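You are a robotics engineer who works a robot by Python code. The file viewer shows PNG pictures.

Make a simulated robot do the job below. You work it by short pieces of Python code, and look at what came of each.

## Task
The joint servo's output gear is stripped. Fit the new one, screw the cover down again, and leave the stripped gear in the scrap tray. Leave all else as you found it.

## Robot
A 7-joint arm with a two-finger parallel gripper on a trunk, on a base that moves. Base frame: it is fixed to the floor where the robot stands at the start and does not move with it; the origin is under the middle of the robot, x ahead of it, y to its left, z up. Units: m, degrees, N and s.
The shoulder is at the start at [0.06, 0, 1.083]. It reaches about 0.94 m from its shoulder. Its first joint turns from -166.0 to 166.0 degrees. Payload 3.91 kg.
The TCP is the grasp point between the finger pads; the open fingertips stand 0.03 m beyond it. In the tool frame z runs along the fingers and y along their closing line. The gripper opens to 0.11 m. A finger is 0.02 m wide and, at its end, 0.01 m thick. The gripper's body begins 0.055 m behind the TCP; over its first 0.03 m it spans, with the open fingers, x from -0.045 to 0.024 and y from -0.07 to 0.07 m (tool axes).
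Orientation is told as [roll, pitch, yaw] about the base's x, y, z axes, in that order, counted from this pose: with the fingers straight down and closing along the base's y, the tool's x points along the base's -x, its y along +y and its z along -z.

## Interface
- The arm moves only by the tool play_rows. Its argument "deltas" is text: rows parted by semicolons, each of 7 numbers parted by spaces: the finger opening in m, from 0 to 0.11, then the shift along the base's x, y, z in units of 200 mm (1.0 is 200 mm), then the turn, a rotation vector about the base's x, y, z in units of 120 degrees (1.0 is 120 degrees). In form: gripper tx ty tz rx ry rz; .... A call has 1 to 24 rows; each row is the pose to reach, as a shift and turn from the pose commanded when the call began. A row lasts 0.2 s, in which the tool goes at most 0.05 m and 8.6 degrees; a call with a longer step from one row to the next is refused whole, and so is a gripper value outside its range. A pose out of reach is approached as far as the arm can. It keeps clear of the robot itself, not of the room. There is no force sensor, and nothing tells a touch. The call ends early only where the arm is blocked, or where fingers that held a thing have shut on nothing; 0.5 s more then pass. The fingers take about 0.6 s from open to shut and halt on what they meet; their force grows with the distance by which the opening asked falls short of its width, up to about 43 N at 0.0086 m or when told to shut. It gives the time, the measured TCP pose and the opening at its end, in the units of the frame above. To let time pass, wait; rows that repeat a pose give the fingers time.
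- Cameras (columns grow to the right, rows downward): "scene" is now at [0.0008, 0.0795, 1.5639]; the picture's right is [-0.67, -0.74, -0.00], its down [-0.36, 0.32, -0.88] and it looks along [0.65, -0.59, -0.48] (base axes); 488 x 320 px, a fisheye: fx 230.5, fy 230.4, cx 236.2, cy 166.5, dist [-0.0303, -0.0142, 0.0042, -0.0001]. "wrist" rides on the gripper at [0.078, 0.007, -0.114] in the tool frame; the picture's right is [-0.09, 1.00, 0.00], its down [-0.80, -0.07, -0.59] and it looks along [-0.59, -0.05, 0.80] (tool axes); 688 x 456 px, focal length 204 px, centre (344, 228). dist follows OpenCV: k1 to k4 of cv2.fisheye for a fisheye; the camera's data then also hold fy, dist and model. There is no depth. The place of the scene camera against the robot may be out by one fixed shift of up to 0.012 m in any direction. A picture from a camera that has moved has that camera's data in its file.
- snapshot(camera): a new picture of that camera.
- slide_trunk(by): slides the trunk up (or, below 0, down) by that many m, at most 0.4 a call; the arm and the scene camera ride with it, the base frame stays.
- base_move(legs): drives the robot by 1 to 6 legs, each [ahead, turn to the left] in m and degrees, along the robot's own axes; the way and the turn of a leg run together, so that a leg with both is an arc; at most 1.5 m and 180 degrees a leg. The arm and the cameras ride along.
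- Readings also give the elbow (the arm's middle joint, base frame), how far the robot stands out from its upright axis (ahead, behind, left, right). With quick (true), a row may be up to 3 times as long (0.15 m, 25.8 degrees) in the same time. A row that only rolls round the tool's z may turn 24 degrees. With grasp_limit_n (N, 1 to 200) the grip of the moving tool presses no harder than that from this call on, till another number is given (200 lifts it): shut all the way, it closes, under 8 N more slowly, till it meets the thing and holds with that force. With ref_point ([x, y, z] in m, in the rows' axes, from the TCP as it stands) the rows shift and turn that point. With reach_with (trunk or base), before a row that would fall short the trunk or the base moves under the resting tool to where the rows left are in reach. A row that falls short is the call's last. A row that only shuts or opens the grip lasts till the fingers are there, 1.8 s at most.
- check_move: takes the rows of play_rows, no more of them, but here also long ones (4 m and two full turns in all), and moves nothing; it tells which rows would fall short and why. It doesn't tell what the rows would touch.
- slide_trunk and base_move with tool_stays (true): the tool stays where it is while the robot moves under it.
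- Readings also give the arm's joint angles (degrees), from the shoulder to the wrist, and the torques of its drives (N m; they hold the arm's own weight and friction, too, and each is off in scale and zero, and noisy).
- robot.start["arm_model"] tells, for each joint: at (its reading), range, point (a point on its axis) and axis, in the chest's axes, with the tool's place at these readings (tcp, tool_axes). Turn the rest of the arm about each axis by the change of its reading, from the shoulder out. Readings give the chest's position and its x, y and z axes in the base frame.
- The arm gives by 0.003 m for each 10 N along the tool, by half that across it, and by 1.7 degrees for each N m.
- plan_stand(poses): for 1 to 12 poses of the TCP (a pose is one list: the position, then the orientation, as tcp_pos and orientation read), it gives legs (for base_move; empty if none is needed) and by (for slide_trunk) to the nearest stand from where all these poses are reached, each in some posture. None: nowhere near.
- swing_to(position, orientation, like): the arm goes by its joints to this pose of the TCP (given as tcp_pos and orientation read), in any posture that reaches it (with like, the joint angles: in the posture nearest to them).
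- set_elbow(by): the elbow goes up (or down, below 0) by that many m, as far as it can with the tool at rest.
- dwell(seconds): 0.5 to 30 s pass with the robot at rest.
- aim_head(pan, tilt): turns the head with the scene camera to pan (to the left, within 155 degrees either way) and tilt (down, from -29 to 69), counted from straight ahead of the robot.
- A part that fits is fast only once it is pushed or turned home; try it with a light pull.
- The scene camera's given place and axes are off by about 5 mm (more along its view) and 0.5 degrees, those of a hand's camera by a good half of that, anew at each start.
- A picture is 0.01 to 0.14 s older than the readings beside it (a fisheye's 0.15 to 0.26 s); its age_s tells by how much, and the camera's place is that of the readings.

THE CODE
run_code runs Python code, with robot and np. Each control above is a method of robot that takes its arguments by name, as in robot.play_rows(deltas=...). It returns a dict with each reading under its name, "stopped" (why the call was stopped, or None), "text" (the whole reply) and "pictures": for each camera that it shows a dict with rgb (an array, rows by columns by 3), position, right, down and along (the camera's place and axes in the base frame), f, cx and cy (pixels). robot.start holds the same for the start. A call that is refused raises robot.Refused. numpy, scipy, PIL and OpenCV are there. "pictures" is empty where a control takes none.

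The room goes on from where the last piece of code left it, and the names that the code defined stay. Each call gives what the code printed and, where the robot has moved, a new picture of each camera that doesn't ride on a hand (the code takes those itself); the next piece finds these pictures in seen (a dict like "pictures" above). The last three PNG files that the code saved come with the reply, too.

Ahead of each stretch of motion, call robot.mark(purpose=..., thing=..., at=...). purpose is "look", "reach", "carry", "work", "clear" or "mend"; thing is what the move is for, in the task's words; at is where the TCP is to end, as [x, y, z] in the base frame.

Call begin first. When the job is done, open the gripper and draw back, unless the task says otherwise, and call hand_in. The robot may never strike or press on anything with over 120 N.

Request:
begin()

```text
The code runs in /workdir/runs/start0.
clock: 0.0
tcp_pos: [0.0793, -0.4217, 1.035]
orientation: [0.0, -0.1, -0.1]
width: 0.1099
joint angles: [88.2, 14.6, 0.9, 116.4, -0.3, 49.0, -87.1]
joint torques: [0.85, -13.08, -0.11, -6.31, -0.01, -0.13, -0.07]
elbow: [0.0662, -0.1341, 1.4419]
trunk travel left (down, up): [-0.528, 0.082]
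robot x, y, heading: [-0.0005, 0.0025, 0.2]
stands out: [0.25, 0.25, 0.258, 0.491]
chest position: [-0.0005, 0.0001, 1.0826]
chest axes: [[1.0, 0.0, 0.0], [0.0, 1.0, 0.0001], [0.0, -0.0001, 1.0]]
head pan, tilt: [-42.3, 28.8]
at 0 s; pictures: scene
```

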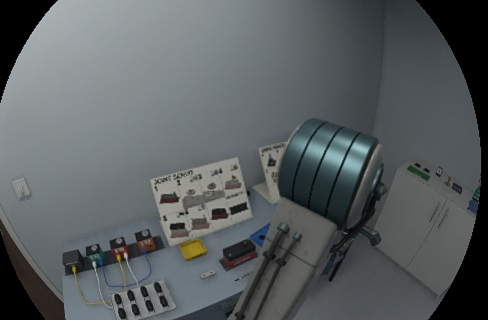

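```python
from PIL import Image
import json
print({k:v for k,v in robot.start.items() if k not in('pictures',)})
def save(p,name,scale=2,crop=None):
    im=Image.fromarray(p['rgb'])
    if crop: im=im.crop(crop)
    im=im.resize((int(im.width*scale),int(im.height*scale)),Image.LANCZOS); im.save(name)
s=robot.snapshot(camera='scene'); w=robot.snapshot(camera='wrist')
ps=s['pictures']['scene']; pw=w['pictures']['wrist']
print({k:v for k,v in ps.items() if k!='rgb'}); print({k:v for k,v in pw.items() if k!='rgb'})
save(ps,'s.png',5,(50,130,330,320)); save(pw,'w.png',2)
```

```text
{'stopped': None, 'text': 'clock: 0.0\ntcp_pos: [0.0793, -0.4217, 1.035]\norientation: [0.0, -0.1, -0.1]\nwidth: 0.1099\njoint angles: [88.2, 14.6, 0.9, 116.4, -0.3, 49.0, -87.1]\njoint torques: [0.85, -13.08, -0.11, -6.31, -0.01, -0.13, -0.07]\nelbow: [0.0662, -0.1341, 1.4419]\ntrunk travel left (down, up): [-0.528, 0.082]\nrobot x, y, heading: [-0.0005, 0.0025, 0.2]\nstands out: [0.25, 0.25, 0.258, 0.491]\nchest position: [-0.0005, 0.0001, 1.0826]\nchest axes: [[1.0, 0.0, 0.0], [0.0, 1.0, 0.0001], [0.0, -0.0001, 1.0]]\nhead pan, tilt: [-42.3, 28.8]', 'clock': 0.0, 'tcp_pos': [0.0793, -0.4217, 1.035], 'orientation': [0.0, -0.1, -0.1], 'width': 0.1099, 'joint angles': [88.2, 14.6, 0.9, 116.4, -0.3, 49.0, -87.1], 'joint torques': [0.85, -13.08, -0.11, -6.31, -0.01, -0.13, -0.07], 'elbow': [0.0662, -0.1341, 1.4419], 'trunk travel left (down, up)': [-0.528, 0.082], 'robot x, y, heading': [-0.0005, 0.0025, 0.2], 'stands out': [0.25, 0.25, 0.258, 0.491], 'chest position': [-0.0005, 0.0001, 1.0826], 'chest axes': [[1.0, 0.0, 0.0], [0.0, 1.0, 0.0001], [0.0, -0.0001, 1.0]], 'head pan, tilt': [-42.3, 28.8], 'arm_model': {'at': [88.16, 14.57, 0.9, 116.41, -0.3, 49.04, -87.09], 'range': [[-164.0, 164.0], [-84.0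, 118.0], [-147.0, 147.0], [2.0, 147.0], [-164.0, 164.0], [-115.0, 115.0], [-172.0, 172.0]], 'point': [[0.06, 0.0001, -0.1599], [0.06, 0.0001, 0.0001], [0.0609, -0.0286, 0.1104], [0.0649, -0.132, 0.3584], [0.0702, -0.2412, 0.3135], [0.0793, -0.4207, 0.1574], [0.0793, -0.4207, 0.0874]], 'axis': [[0.0, -0.0001, -1.0], [0.9995, 0.0321, 0.0], [0.0081, -0.2513, 0.9679], [0.9989, 0.0473, 0.0039], [0.0383, -0.7541, -0.6556], [0.9987, 0.0508, -0.0001], [-0.0001, 0.0, -1.0]], 'slides': [False, False, False, False, False, False, False], 'tcp': [0.0793, -0.4207, -0.0476], 'tool_axes': [[-1.0, -0.0001, 0.0001], [-0.0001, 1.0, 0.0], [-0.0001, 0.0, -1.0]]}}
{'position': array([8.0000e-04, 7.9500e-02, 1.5639e+00]), 'right': array([-6.733e-01, -7.394e-01, -1.000e-04]), 'down': array([-0.356 ,  0.3242, -0.8765]), 'along': array([ 0.648 , -0.5901, -0.4815]), 'f': 230.5, 'cx': 236.2, 'cy': 166.5, 'fy': 230.4, 'dist': array([-0.0303, -0.0142,  0.0042, -0.0001]), 'model': 'fisheye', 'age_s': 0.19}
{'position': array([ 0.0018, -0.4139,  1.1498]), 'right': array([0.088 , 0.9961, 0.0015]), 'down': array([ 0.8015, -0.0717,  0.5937]), 'along': array([ 0.5915, -0.0511, -0.8047]), 'f': 204.4, 'cx': 344.0, 'cy': 228.0, 'age_s': 0.029}
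at 0 s; pictures: s.png, w.png
```

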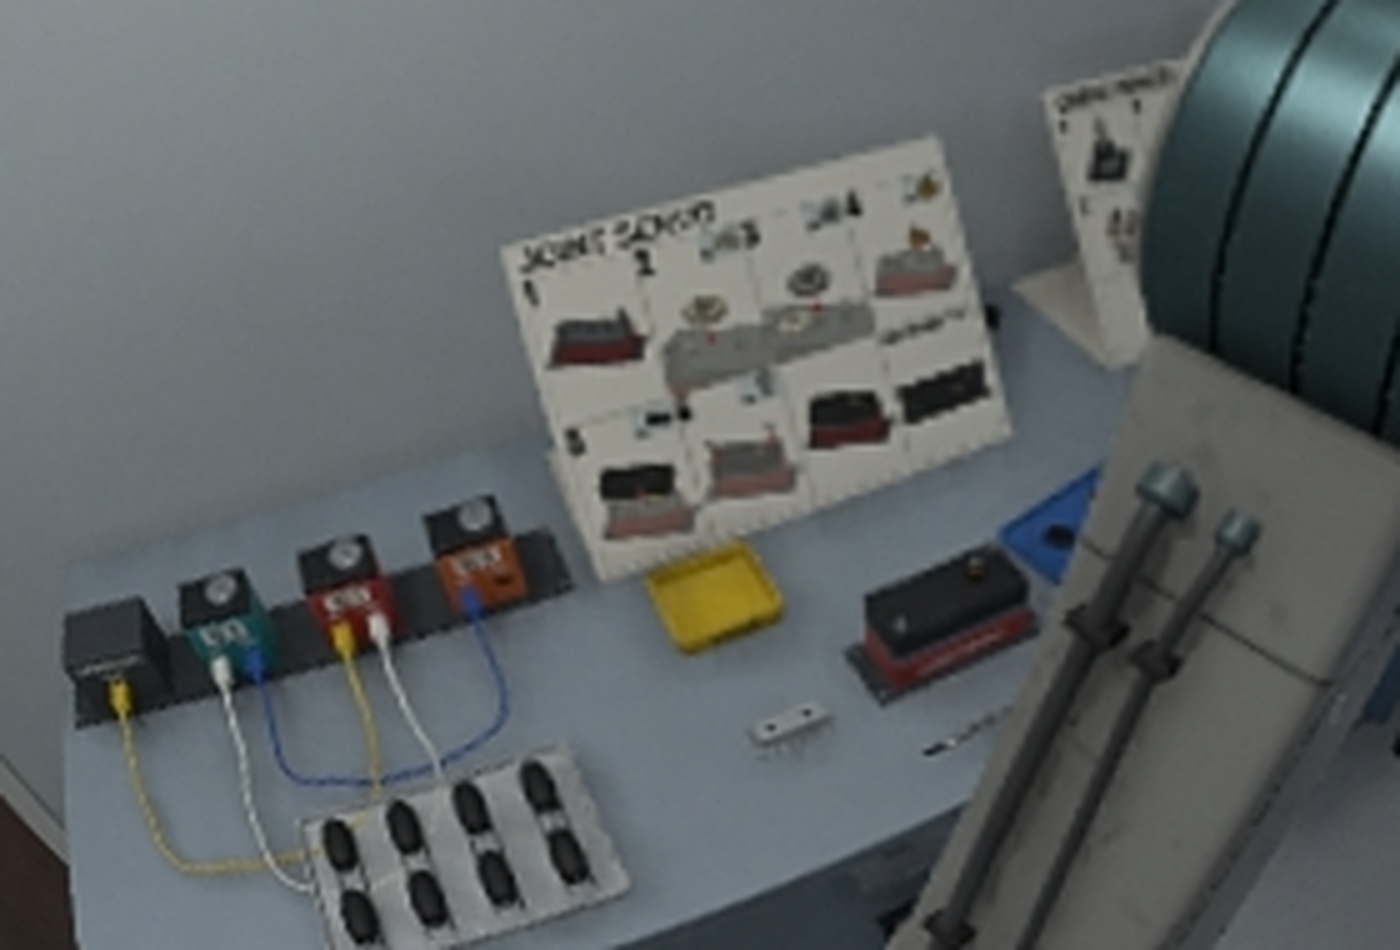

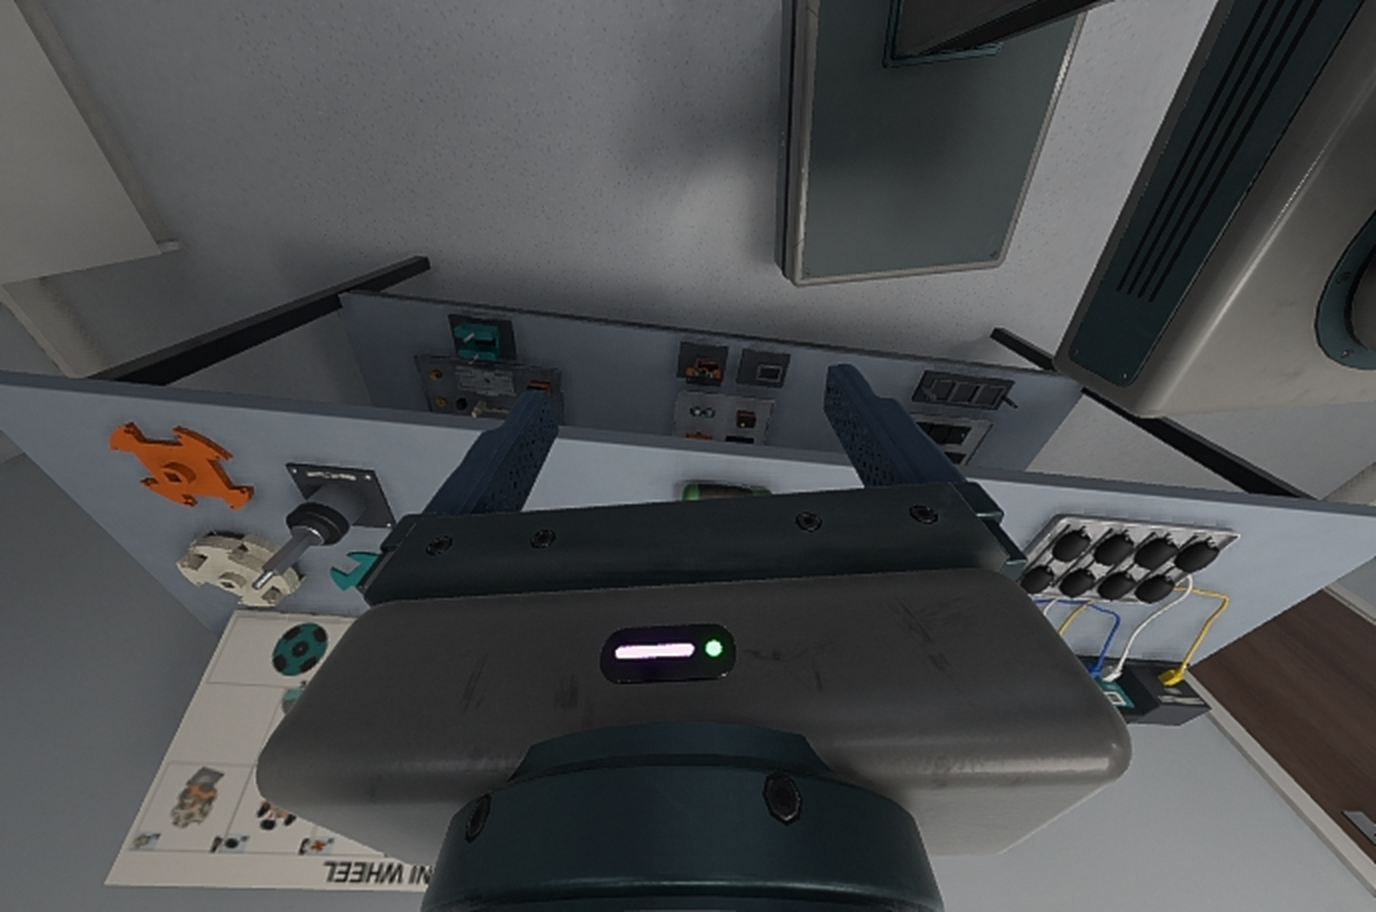

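```python
import cv2
from scipy.spatial.transform import Rotation as Rot
def ray(p,u,v):
    if p.get('model')=='fisheye':
        K=np.array([[p['f'],0,p['cx']],[0,p['fy'],p['cy']],[0,0,1]])
        x,y=cv2.fisheye.undistortPoints(np.array([[[u,v]]],float),K,np.array(p['dist'],float))[0,0]
    else:
        x,y=(u-p['cx'])/p['f'],(v-p['cy'])/p['f']
    d=x*np.array(p['right'])+y*np.array(p['down'])+np.array(p['along'])
    return np.array(p['position']),d/np.linalg.norm(d)
def onz(p,u,v,z):
    o,d=ray(p,u,v); return o+d*(z-o[2])/d[2]
def proj(p,X):
    X=np.array(X,float)-p['position']; c=np.array([X@p['right'],X@p['down'],X@p['along']])
    if p.get('model')=='fisheye':
        K=np.array([[p['f'],0,p['cx']],[0,p['fy'],p['cy']],[0,0,1]])
        return cv2.fisheye.distortPoints(np.array([[c[:2]/c[2]]]),K,np.array(p['dist'],float))[0,0]
    return np.array([p['cx']+p['f']*c[0]/c[2],p['cy']+p['f']*c[1]/c[2]])
def tri(obs):
    A=np.zeros((3,3));b=np.zeros(3);rs=[]
    for p,u,v in obs:
        o,d=ray(p,u,v);M=np.eye(3)-np.outer(d,d);A+=M;b+=M@o;rs.append((o,M))
    X=np.linalg.solve(A,b)
    return X,[round(float(np.linalg.norm(M@(X-o))),4) for o,M in rs]
np.set_printoptions(precision=4,suppress=True)
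S=lambda u,v:(50+u/5-.4,130+v/5-.4)
print(tri([(ps,*S(630,885)),(pw,1057/2,515/2)]))
print(tri([(ps,*S(120,700)),(pw,1172/2,678/2)]))
for z in(.72,.75,.78):
    print(z)
    for n,uv in dict(servo=(945,660),yt=(715,610),blue=(1060,540),screwholder=(790,740),drv=(930,750),posterL=(605,580),posterR=(1010,440),edge1=(620,945),edge2=(970,800)).items():
        print(n,onz(ps,*S(*uv),z))
    print(onz(pw,0,186,z),onz(pw,687,255,z),onz(pw,363,246,z))
```

```text
(array([0.4024, 0.002 , 0.795 ]), [0.0089, 0.0089])
(array([0.7733, 0.3227, 0.827 ]), [0.0058, 0.0058])
0.72
servo [ 0.4711 -0.3634  0.72  ]
yt [ 0.6572 -0.2395  0.72  ]
blue [ 0.5054 -0.5517  0.72  ]
screwholder [ 0.4913 -0.2024  0.72  ]
drv [ 0.4055 -0.2856  0.72  ]
posterL [ 0.7573 -0.1743  0.72  ]
posterR [ 0.6483 -0.6246  0.72  ]
edge1 [0.4094 0.0289 0.72  ]
edge2 [ 0.3449 -0.2746  0.72  ]
[ 0.1307 -1.2061  0.72  ] [0.5036 0.5428 0.72  ] [ 0.3847 -0.3938  0.72  ]
0.75
servo [ 0.4544 -0.3477  0.75  ]
yt [ 0.6339 -0.2281  0.75  ]
blue [ 0.4875 -0.5292  0.75  ]
screwholder [ 0.4739 -0.1924  0.75  ]
drv [ 0.3911 -0.2726  0.75  ]
posterL [ 0.7304 -0.1653  0.75  ]
posterR [ 0.6253 -0.5995  0.75  ]
edge1 [0.3948 0.0307 0.75  ]
edge2 [ 0.3326 -0.262   0.75  ]
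[ 0.1217 -1.1508  0.75  ] [0.4686 0.476  0.75  ] [ 0.358  -0.3952  0.75  ]
0.78
servo [ 0.4377 -0.3319  0.78  ]
yt [ 0.6106 -0.2168  0.78  ]
blue [ 0.4696 -0.5068  0.78  ]
screwholder [ 0.4565 -0.1823  0.78  ]
drv [ 0.3767 -0.2596  0.78  ]
posterL [ 0.7035 -0.1562  0.78  ]
posterR [ 0.6022 -0.5745  0.78  ]
edge1 [0.3803 0.0325 0.78  ]
edge2 [ 0.3204 -0.2495  0.78  ]
[ 0.1127 -1.0955  0.78  ] [0.4336 0.4092 0.78  ] [ 0.3313 -0.3966  0.78  ]
at 0 s; pictures: none, as the robot has not moved
```

```python
R0=np.diag([-1.,1,-1])
def Rof(o): return Rot.from_euler('xyz',o,degrees=True).as_matrix()@R0
def oof(R): return Rot.from_matrix(R@R0).as_euler('xyz',degrees=True)
ST=dict(p=np.array(robot.start['tcp_pos']),R=Rof(robot.start['orientation']),g=0.11,last=robot.start)
def brief(r):
    print('t',r['clock'],'tcp',r['tcp_pos'],'ori',r['orientation'],'w',r['width'],'stopped',r['stopped']); print('  q',r['joint angles'],'tau',r['joint torques'])
def rows_of(poses,p0,R0_):
    out=[]
    for p,R,g in poses:
        d=(np.array(p)-p0)/0.2; rv=Rot.from_matrix(R@R0_.T).as_rotvec(degrees=True)/120
        out.append('%.4f '%g+' '.join('%.5f'%x for x in list(d)+list(rv)))
    return '; '.join(out)
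def play(poses,quiet=False,**kw):
    r=None
    for i in range(0,len(poses),24):
        ch=poses[i:i+24]
        r=robot.play_rows(deltas=rows_of(ch,ST['p'],ST['R']),**kw)
        ST['last']=r
        if r['stopped']:
            print(r['text']); ST.update(p=np.array(r['tcp_pos']),R=Rof(r['orientation']),g=ch[-1][2]); return r
        ST.update(p=np.array(ch[-1][0],float),R=ch[-1][1],g=ch[-1][2])
    if not quiet: brief(r)
    return r
def path(way,v=0.04,w=7.5,start=None,smooth=True):
    """way: list of (p,R,g); rows along a corner-rounded polyline with eased ends"""
    pts=[start or (ST['p'],ST['R'],ST['g'])]
    for p,R,g in way:
        pts.append((pts[-1][0] if p is None else np.array(p,float),pts[-1][1] if R is None else R,pts[-1][2] if g is None else g))
    L=[max(np.linalg.norm(b[0]-a[0])/v,Rot.from_matrix(b[1]@a[1].T).magnitude()*57.2958/w,1e-3) for a,b in zip(pts,pts[1:])]
    c=np.r_[0,np.cumsum(L)];T=c[-1]
    n=max(1,int(np.ceil(T+ (1.2 if smooth and T>1 else 0))))
    sp=np.ones(n)
    if smooth and n>=3: sp[0]=0.5; sp[-1]=0.35
    s=np.cumsum(sp)/sp.sum()*T
    out=[]
    for x in s:
        k=min(np.searchsorted(c,x-1e-9)-1,len(L)-1);k=max(k,0);f=min(1,(x-c[k])/L[k]);a,b=pts[k],pts[k+1]
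        R=Rot.from_rotvec(Rot.from_matrix(b[1]@a[1].T).as_rotvec()*f).as_matrix()@a[1]
        out.append((a[0]+(b[0]-a[0])*f,R,b[2]))
    return out
def go(way,v=0.04,w=7.5,**kw): return play(path(way,v,w),**kw)
def chk(way):
    P=path(way); idx=np.unique(np.linspace(0,len(P)-1,min(24,len(P))).round().astype(int))
    r=robot.check_move(deltas=rows_of([P[i] for i in idx],ST['p'],ST['R'])); print(r['text'])
PICS={}
def snap(name,cam='wrist'):
    r=robot.snapshot(camera=cam); p=r['pictures'][cam]; p['tcp']=r.get('tcp_pos',ST['last']['tcp_pos']); p['ori']=r.get('orientation',ST['last']['orientation']); PICS[name]=p; return p
PICS['s0']=ps;PICS['w0']=pw
a=np.array([.7035,-.1562,.78]);b=np.array([.6022,-.5745,.78]);e=(b-a)/np.linalg.norm(b-a)
for uv,q in(((502,245),a),((937,135),b)):
    o,d=ray(ps,*S(*uv));print(o+d*((q-o)@e)/(d@e))
chk([([.54,-.35,1.05],Rof([0,-42,-13]),None)])
```

```text
[ 0.9213 -0.2089  1.0182]
[ 0.7533 -0.6111  1.0586]
every row is in reach
at 0 s; pictures: scene
```

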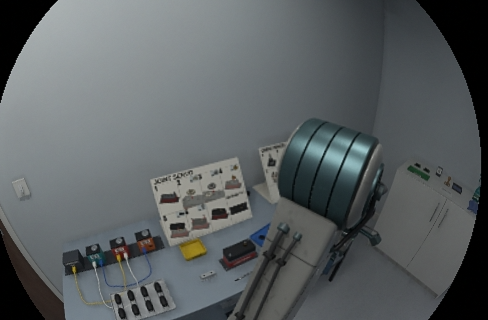

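```python
robot.mark(purpose='look',thing='joint servo and its instruction sheet',at=[.585,-.365,1.05])
go([([.43,-.36,1.02],Rof([0,-14,-12]),None)])
p1=snap('w1');save(p1,'a.png',2)
go([([.585,-.365,1.05],Rof([0,-42,-12]),None)])
p2=snap('w2');save(p2,'b.png',3.5,(140,0,560,270))
```

```text
t 2.7 tcp [0.4289, -0.3587, 1.0175] ori [0.0, -13.8, -11.7] w 0.1099 stopped None
  q [54.7, 23.4, 9.1, 107.5, 6.9, 38.2, -40.0] tau [0.53, -16.0, 0.35, -6.43, 0.06, -0.27, -0.07]
t 4.4 tcp [0.5851, -0.3649, 1.05] ori [-0.2, -41.8, -11.8] w 0.1099 stopped None
  q [61.3, 32.2, 27.8, 99.6, 20.6, 14.9, -48.6] tau [1.13, -17.28, 2.45, -6.61, 0.23, -0.7, -0.14]
at 4 s; pictures: scene, a.png, b.png
```

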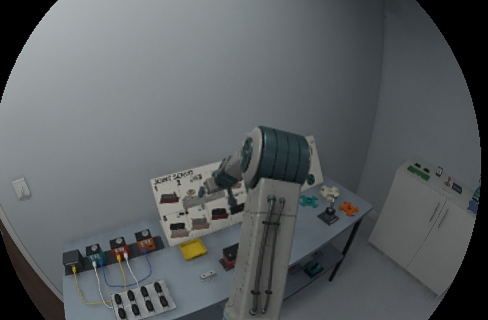

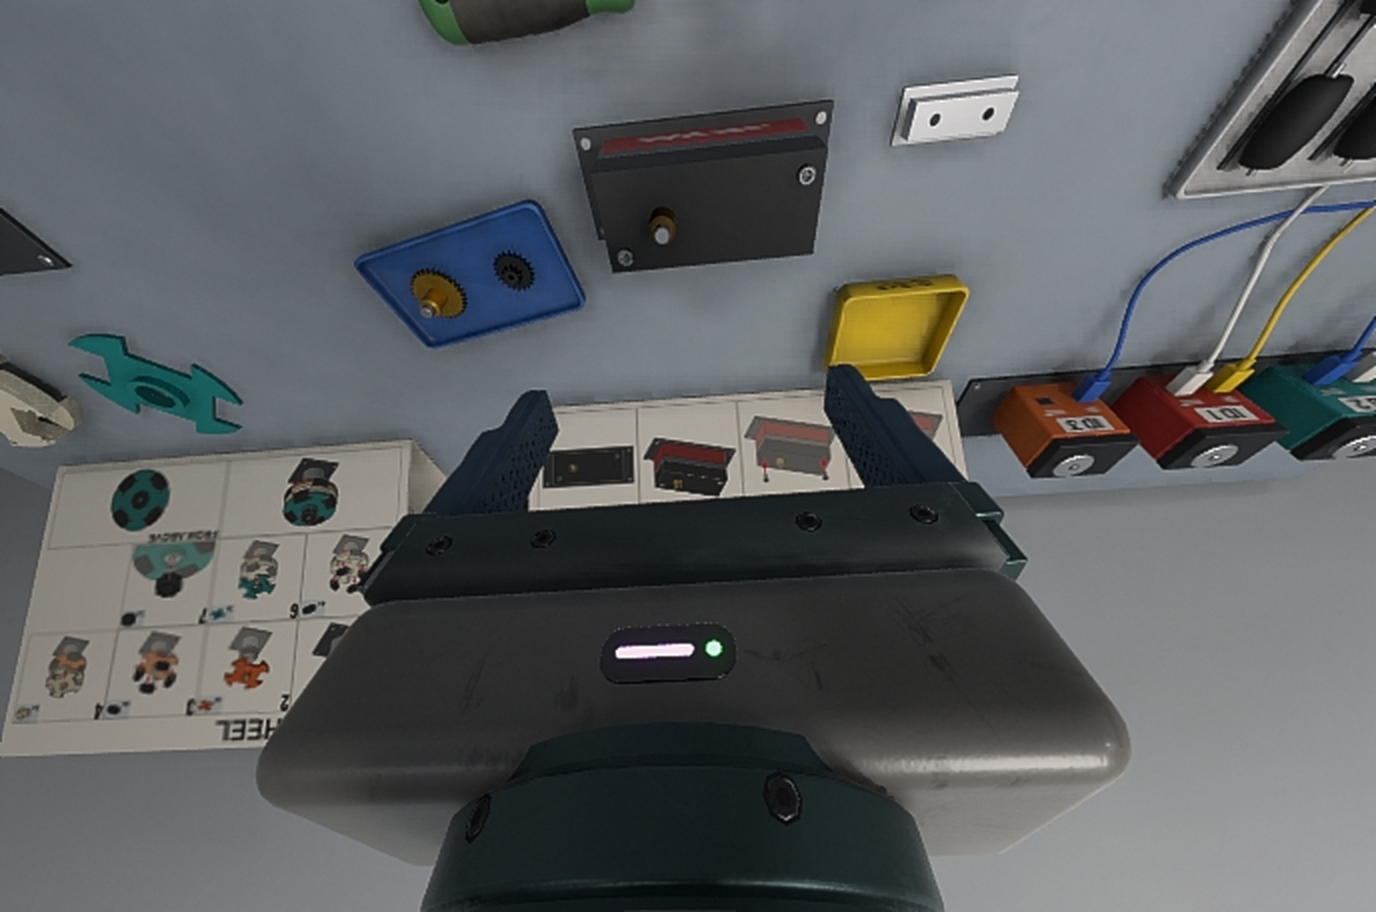

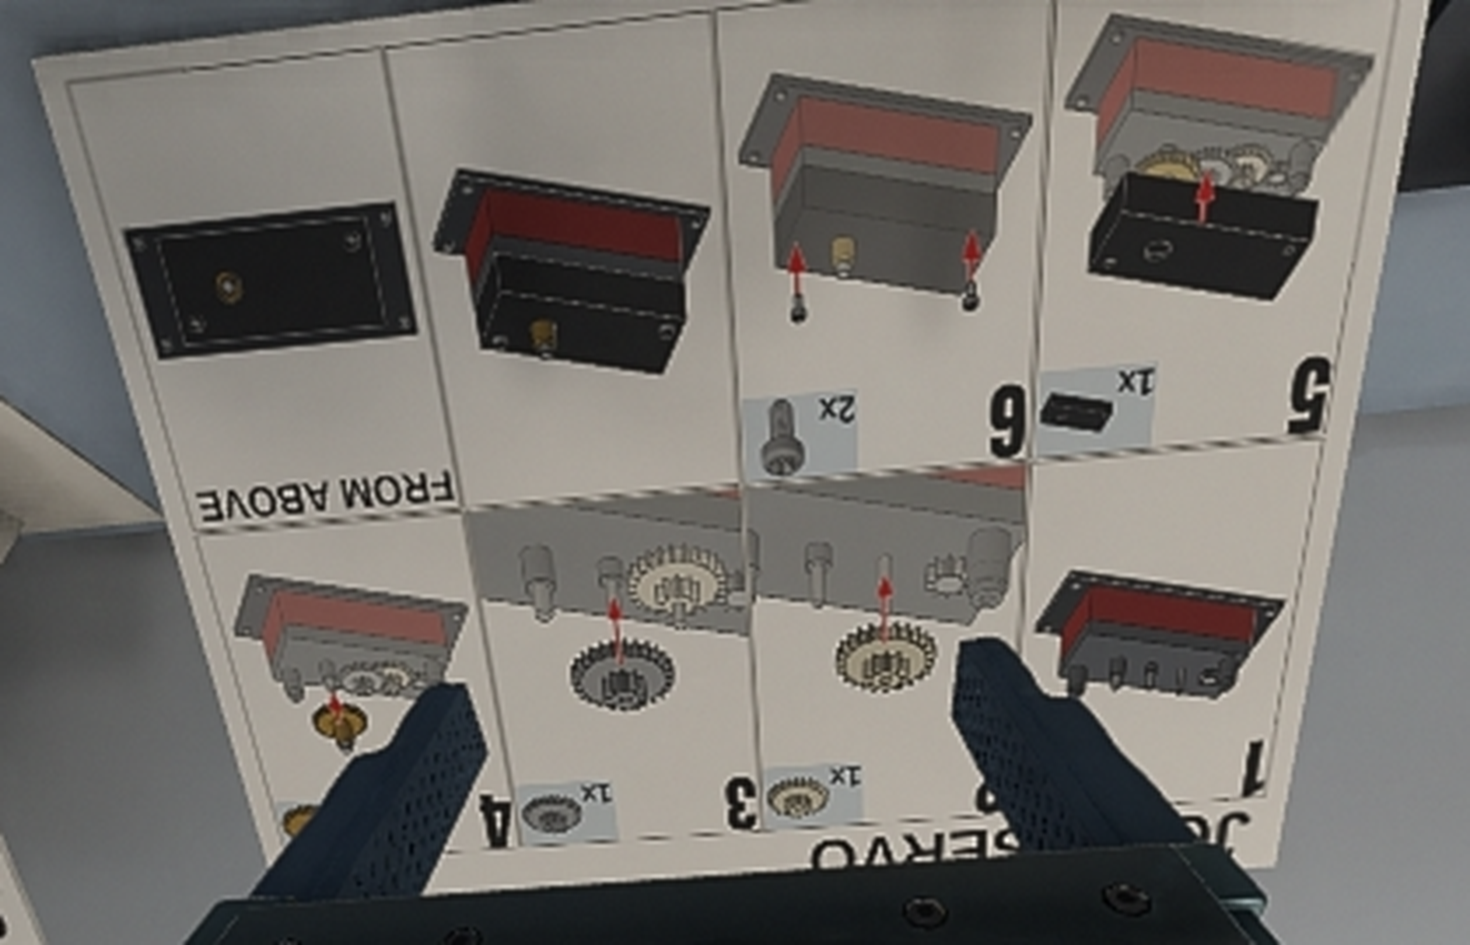

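```python
def show(p,name,crop=None,scale=4,rot=False,gamma=0.7,grid=0,pts=None):
    from PIL import ImageDraw
    a=(255*(p['rgb']/255.)**gamma).clip(0,255).astype(np.uint8)
    im=Image.fromarray(a); crop=crop or (0,0,im.width,im.height); crop=tuple(int(c) for c in crop); im=im.crop(crop)
    im=im.resize((int(im.width*scale),int(im.height*scale)),Image.BICUBIC)
    d=ImageDraw.Draw(im)
    X=lambda u:(u-crop[0]+.5)*scale; Y=lambda v:(v-crop[1]+.5)*scale
    if grid:
        for u in range(-(-crop[0]//grid)*grid,crop[2],grid): d.line([X(u),0,X(u),8],fill='yellow'); d.text((X(u)+2,8),str(u),fill='yellow')
        for v in range(-(-crop[1]//grid)*grid,crop[3],grid): d.line([0,Y(v),8,Y(v)],fill='yellow'); d.text((10,Y(v)-4),str(v),fill='yellow')
    for q in (pts if pts is not None else []):
        u,v=proj(p,q) if len(q)==3 else q
        d.ellipse([X(u)-1.5,Y(v)-1.5,X(u)+1.5,Y(v)+1.5],fill='red')
    if rot: im=im.rotate(180)
    im.save(name)
def snapavg(name,n=5,cam='wrist'):
    ps_=[snap(name,cam) for i in range(n)]
    p=ps_[-1]; p['rgb']=np.mean([q['rgb'].astype(float) for q in ps_],0); return p
p2=snapavg('w2')
show(p2,'a.png',(250,0,550,250),5,True,1)
show(p1,'b.png',(270,30,430,150),9)
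show(p1,'c.png',(170,90,300,180),10)
```

```text
at 4 s; pictures: a.png, b.png, c.png
```

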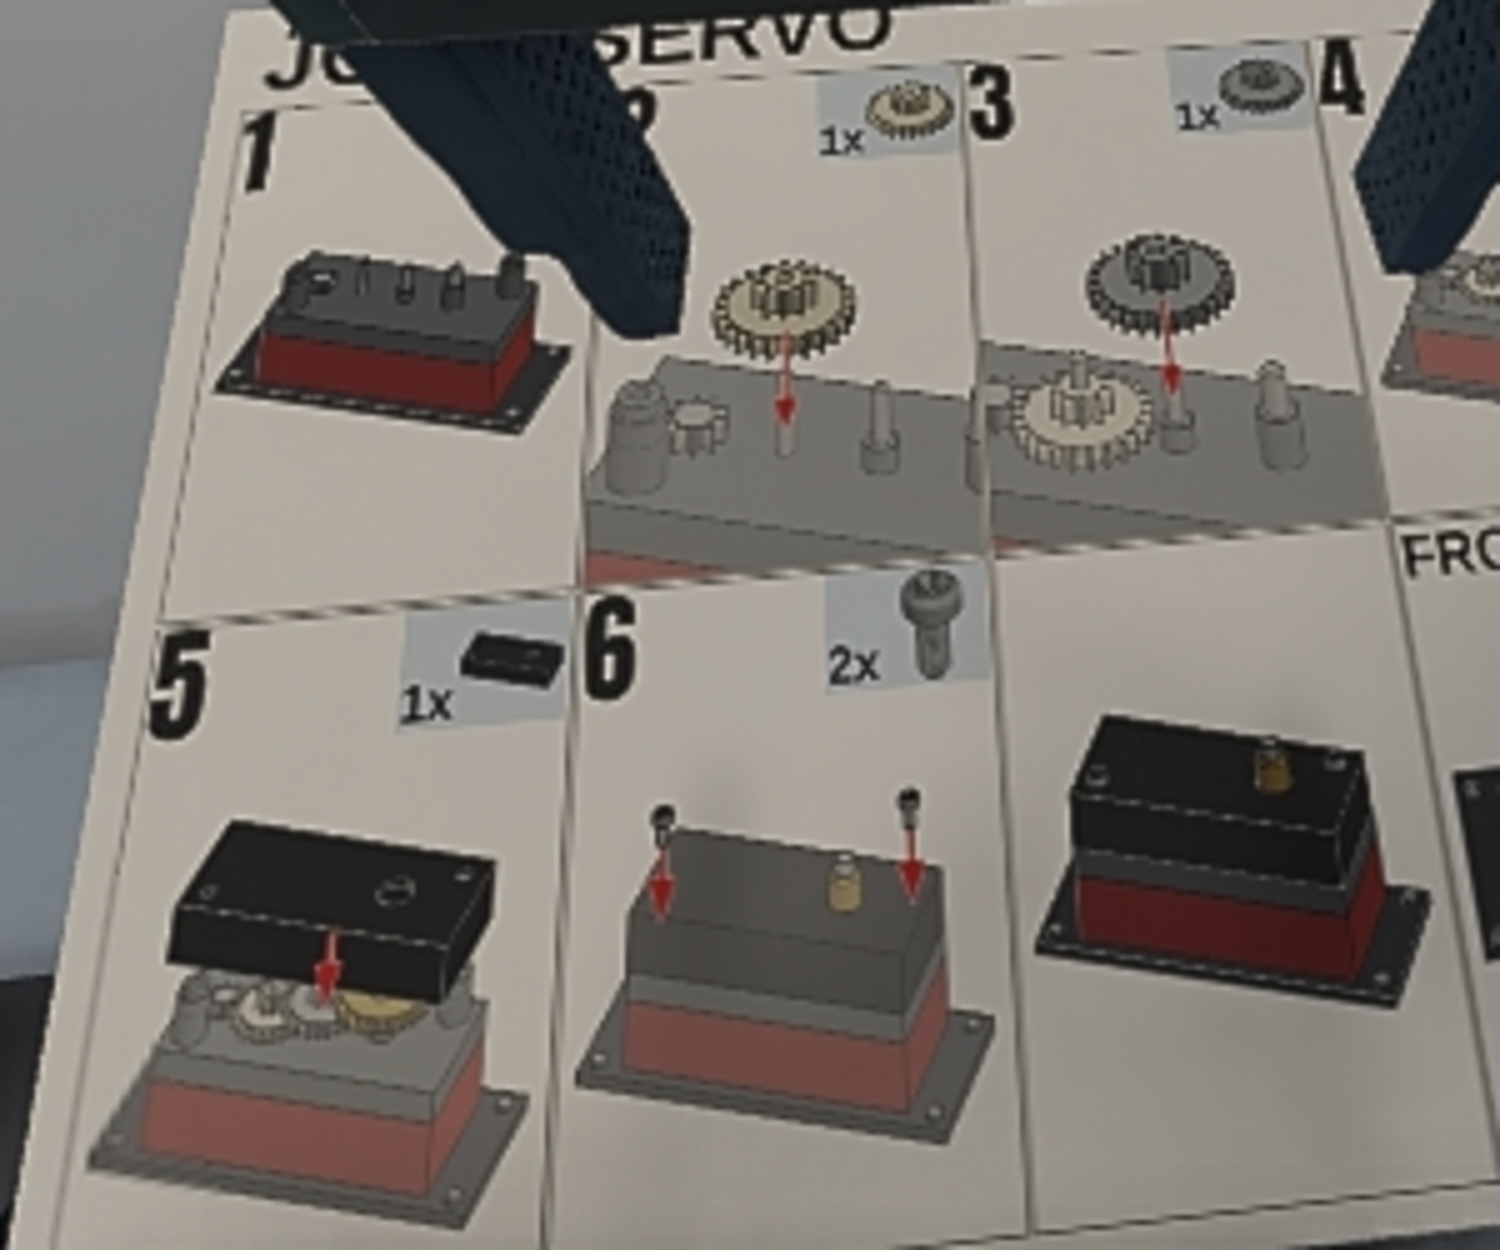

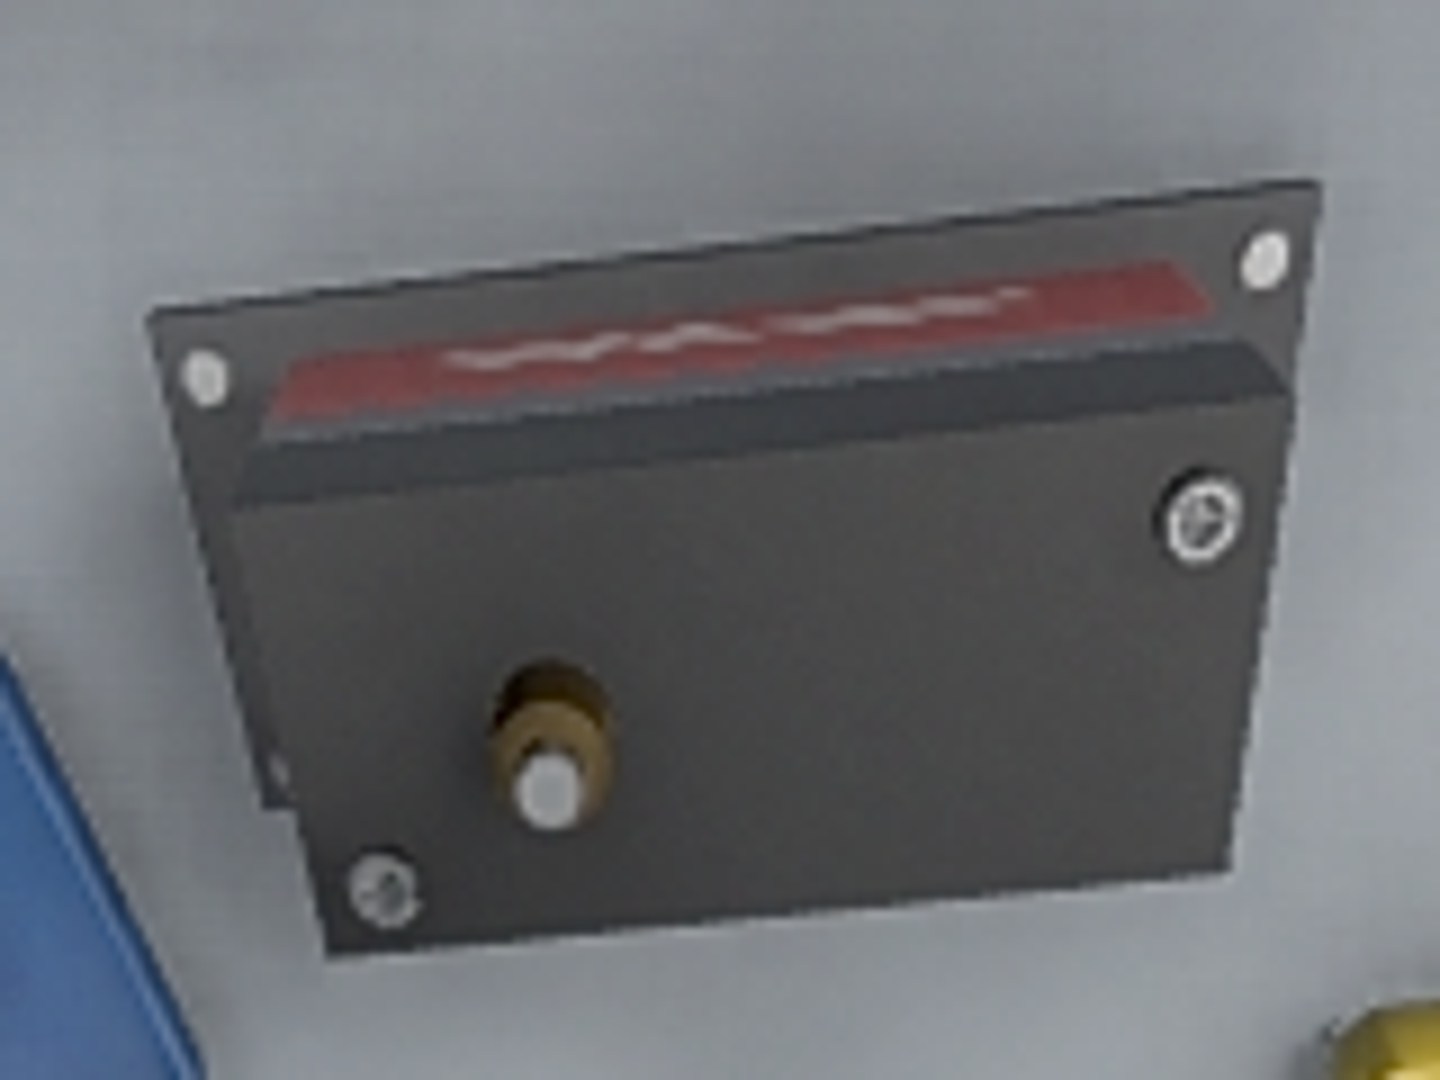

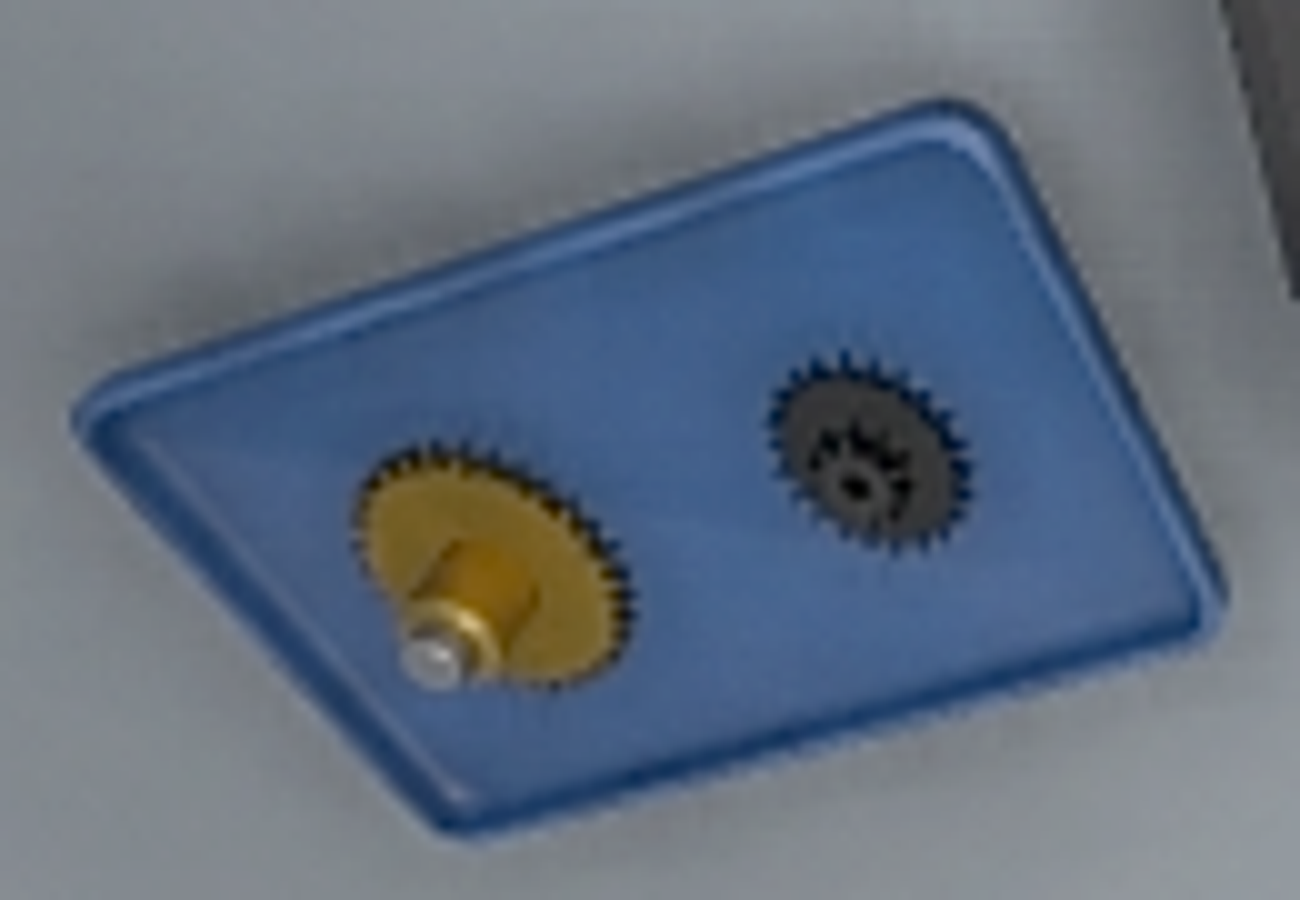

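```python
robot.mark(purpose='reach',thing='screwdriver',at=[.385,-.35,.98])
go([([.385,-.35,.98],Rof([0,0,-12]),None)])
p3=snapavg('w3');show(p3,'a.png',None,2);show(p3,'b.png',(220,30,540,240),5,grid=20)
```

```text
t 6.4 tcp [0.3861, -0.3486, 0.9801] ori [-0.1, -0.1, -11.8] w 0.1099 stopped None
  q [49.2, 26.4, 2.8, 108.8, -1.9, 44.7, -33.6] tau [0.57, -15.91, -0.21, -6.12, -0.07, -0.06, -0.03]
at 6 s; pictures: scene, a.png, b.png
```

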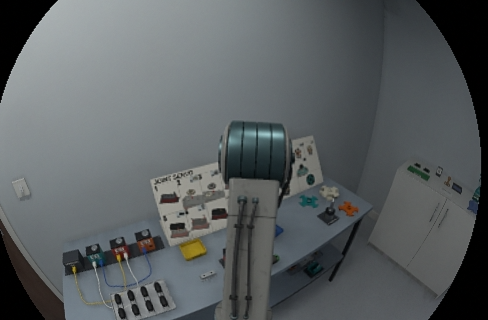

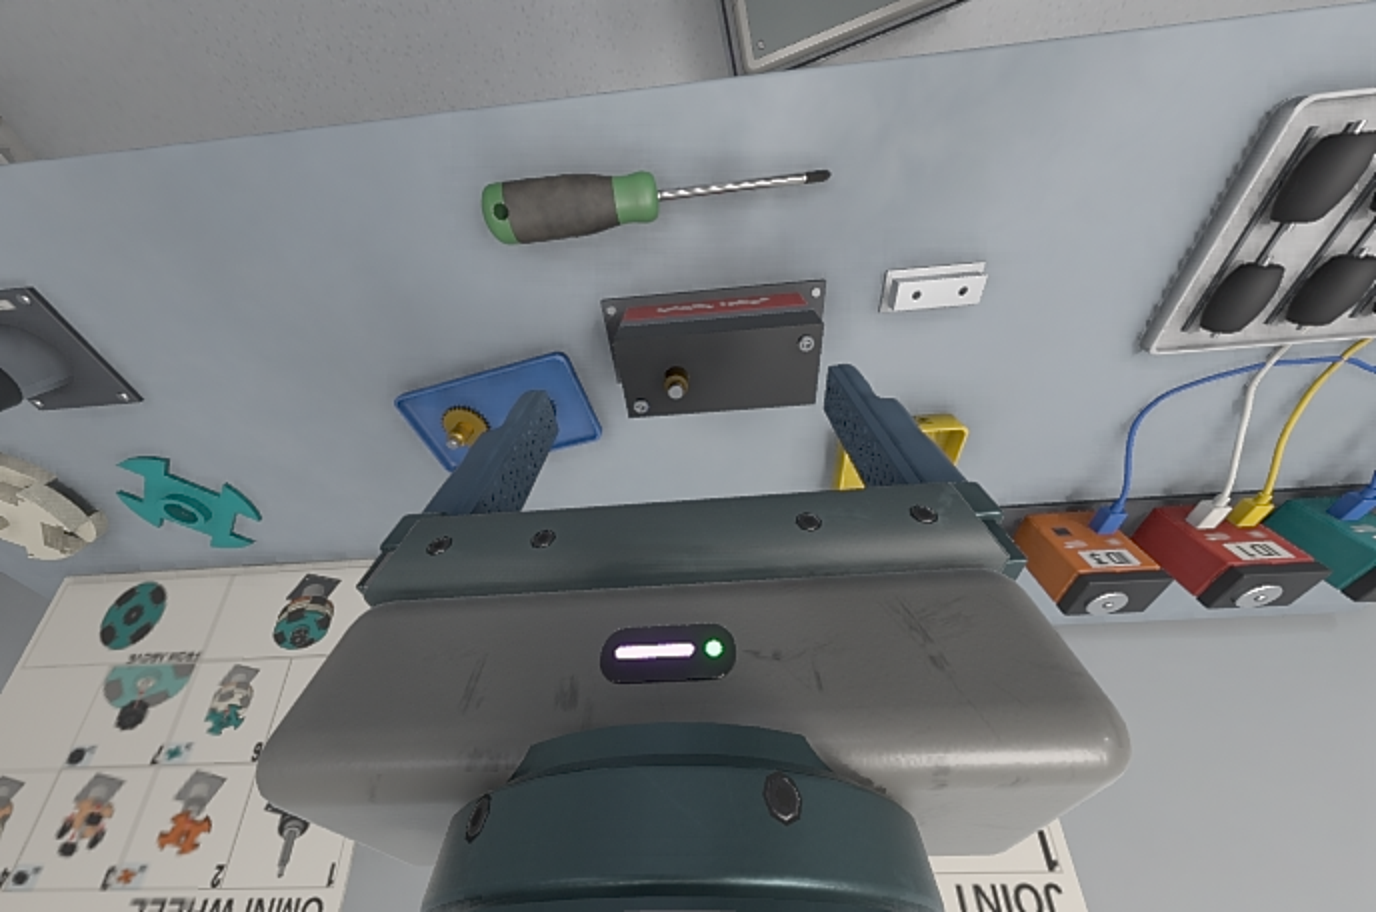

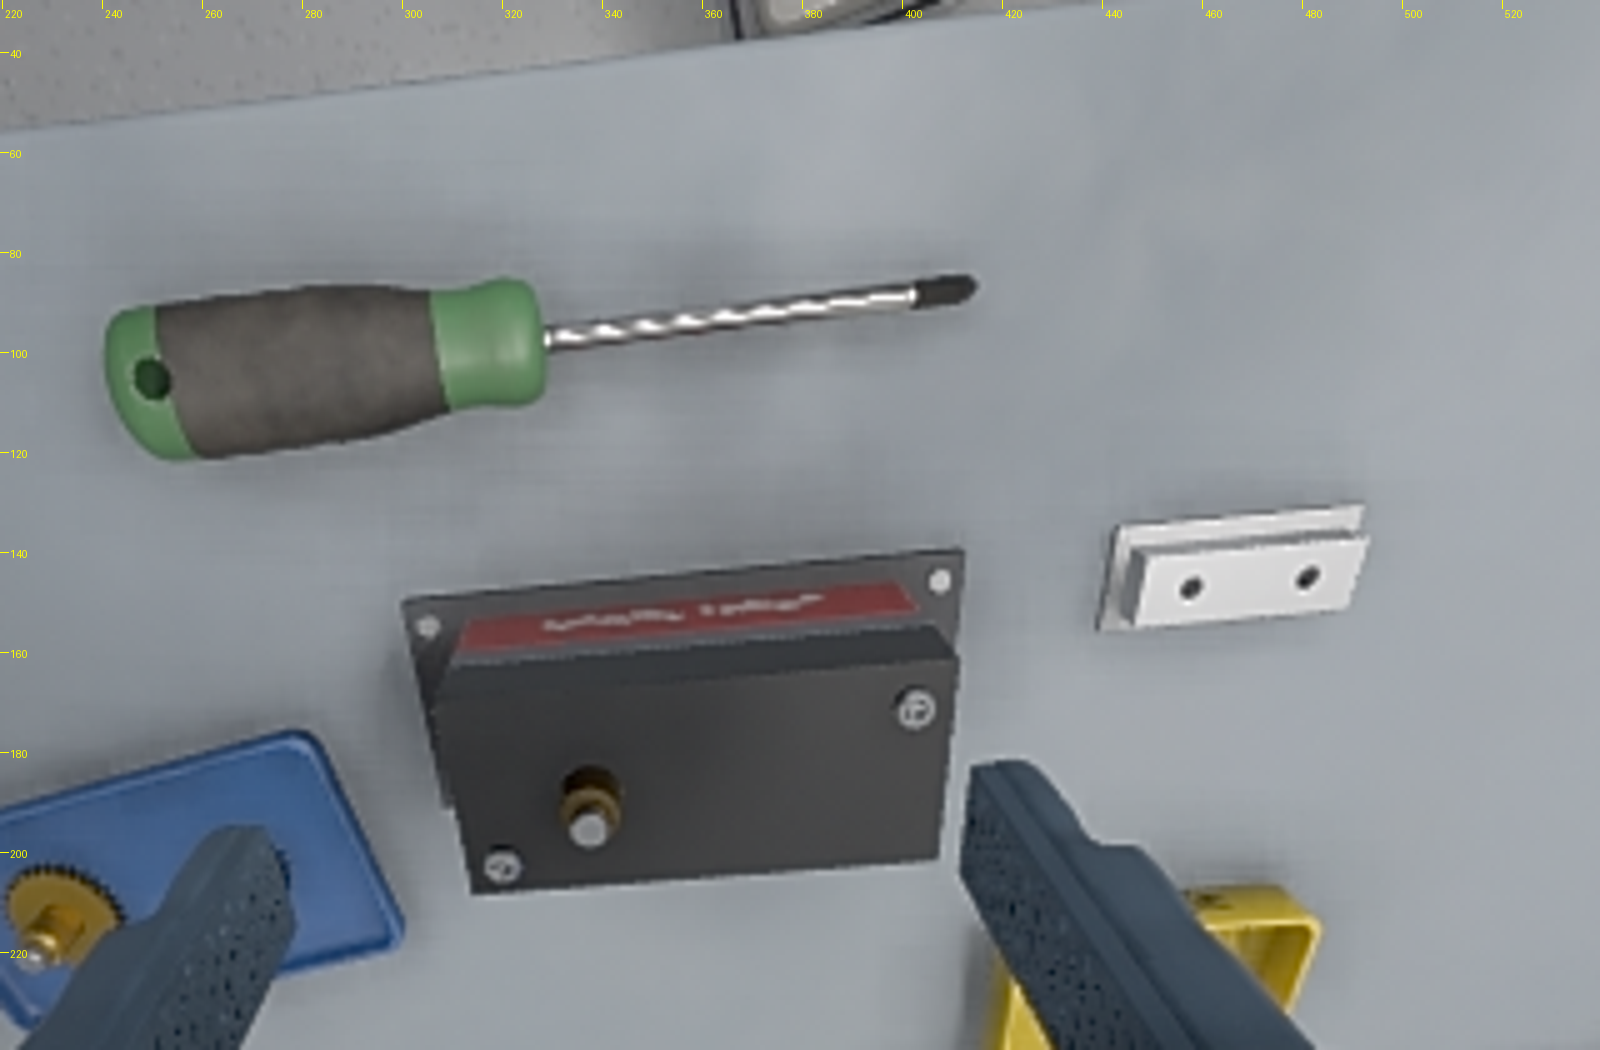

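```python
for n in('w0','w1','w2','w3'):
    p=PICS[n]; 
    if 'tcp' not in p: p['tcp']=robot.start['tcp_pos'];p['ori']=robot.start['orientation']
    R=Rof(p['ori']);print(n,p['position'],R.T@(p['position']-p['tcp']),R.T@p['along'],R.T@p['right'],p['f'])
show(PICS['w0'],'a.png',(40,190,220,310),8,grid=10)
show(p3,'b.png',(0,130,150,290),8,grid=10)
show(p1,'c.png',(400,20,530,200),7,grid=10)
```

```text
w0 [ 0.0018 -0.4139  1.1498] [ 0.0773  0.0077 -0.1149] [-0.5902 -0.0501  0.8057] [-0.0863  0.9963 -0.0013] 204.4
w1 [ 0.3305 -0.3301  1.1103] [ 0.0771  0.0081 -0.1145] [-0.5927 -0.0523  0.8037] [-0.0894  0.996  -0.0011] 204.4
w2 [ 0.4546 -0.3298  1.0829] [ 0.0787  0.0073 -0.1145] [-0.5922 -0.0521  0.8042] [-0.0885  0.996  -0.0007] 204.4
w3 [ 0.3097 -0.325   1.0945] [ 0.0794  0.0073 -0.1146] [-0.5924 -0.0524  0.8038] [-0.0865  0.9962  0.0011] 204.4
at 6 s; pictures: a.png, b.png, c.png
```

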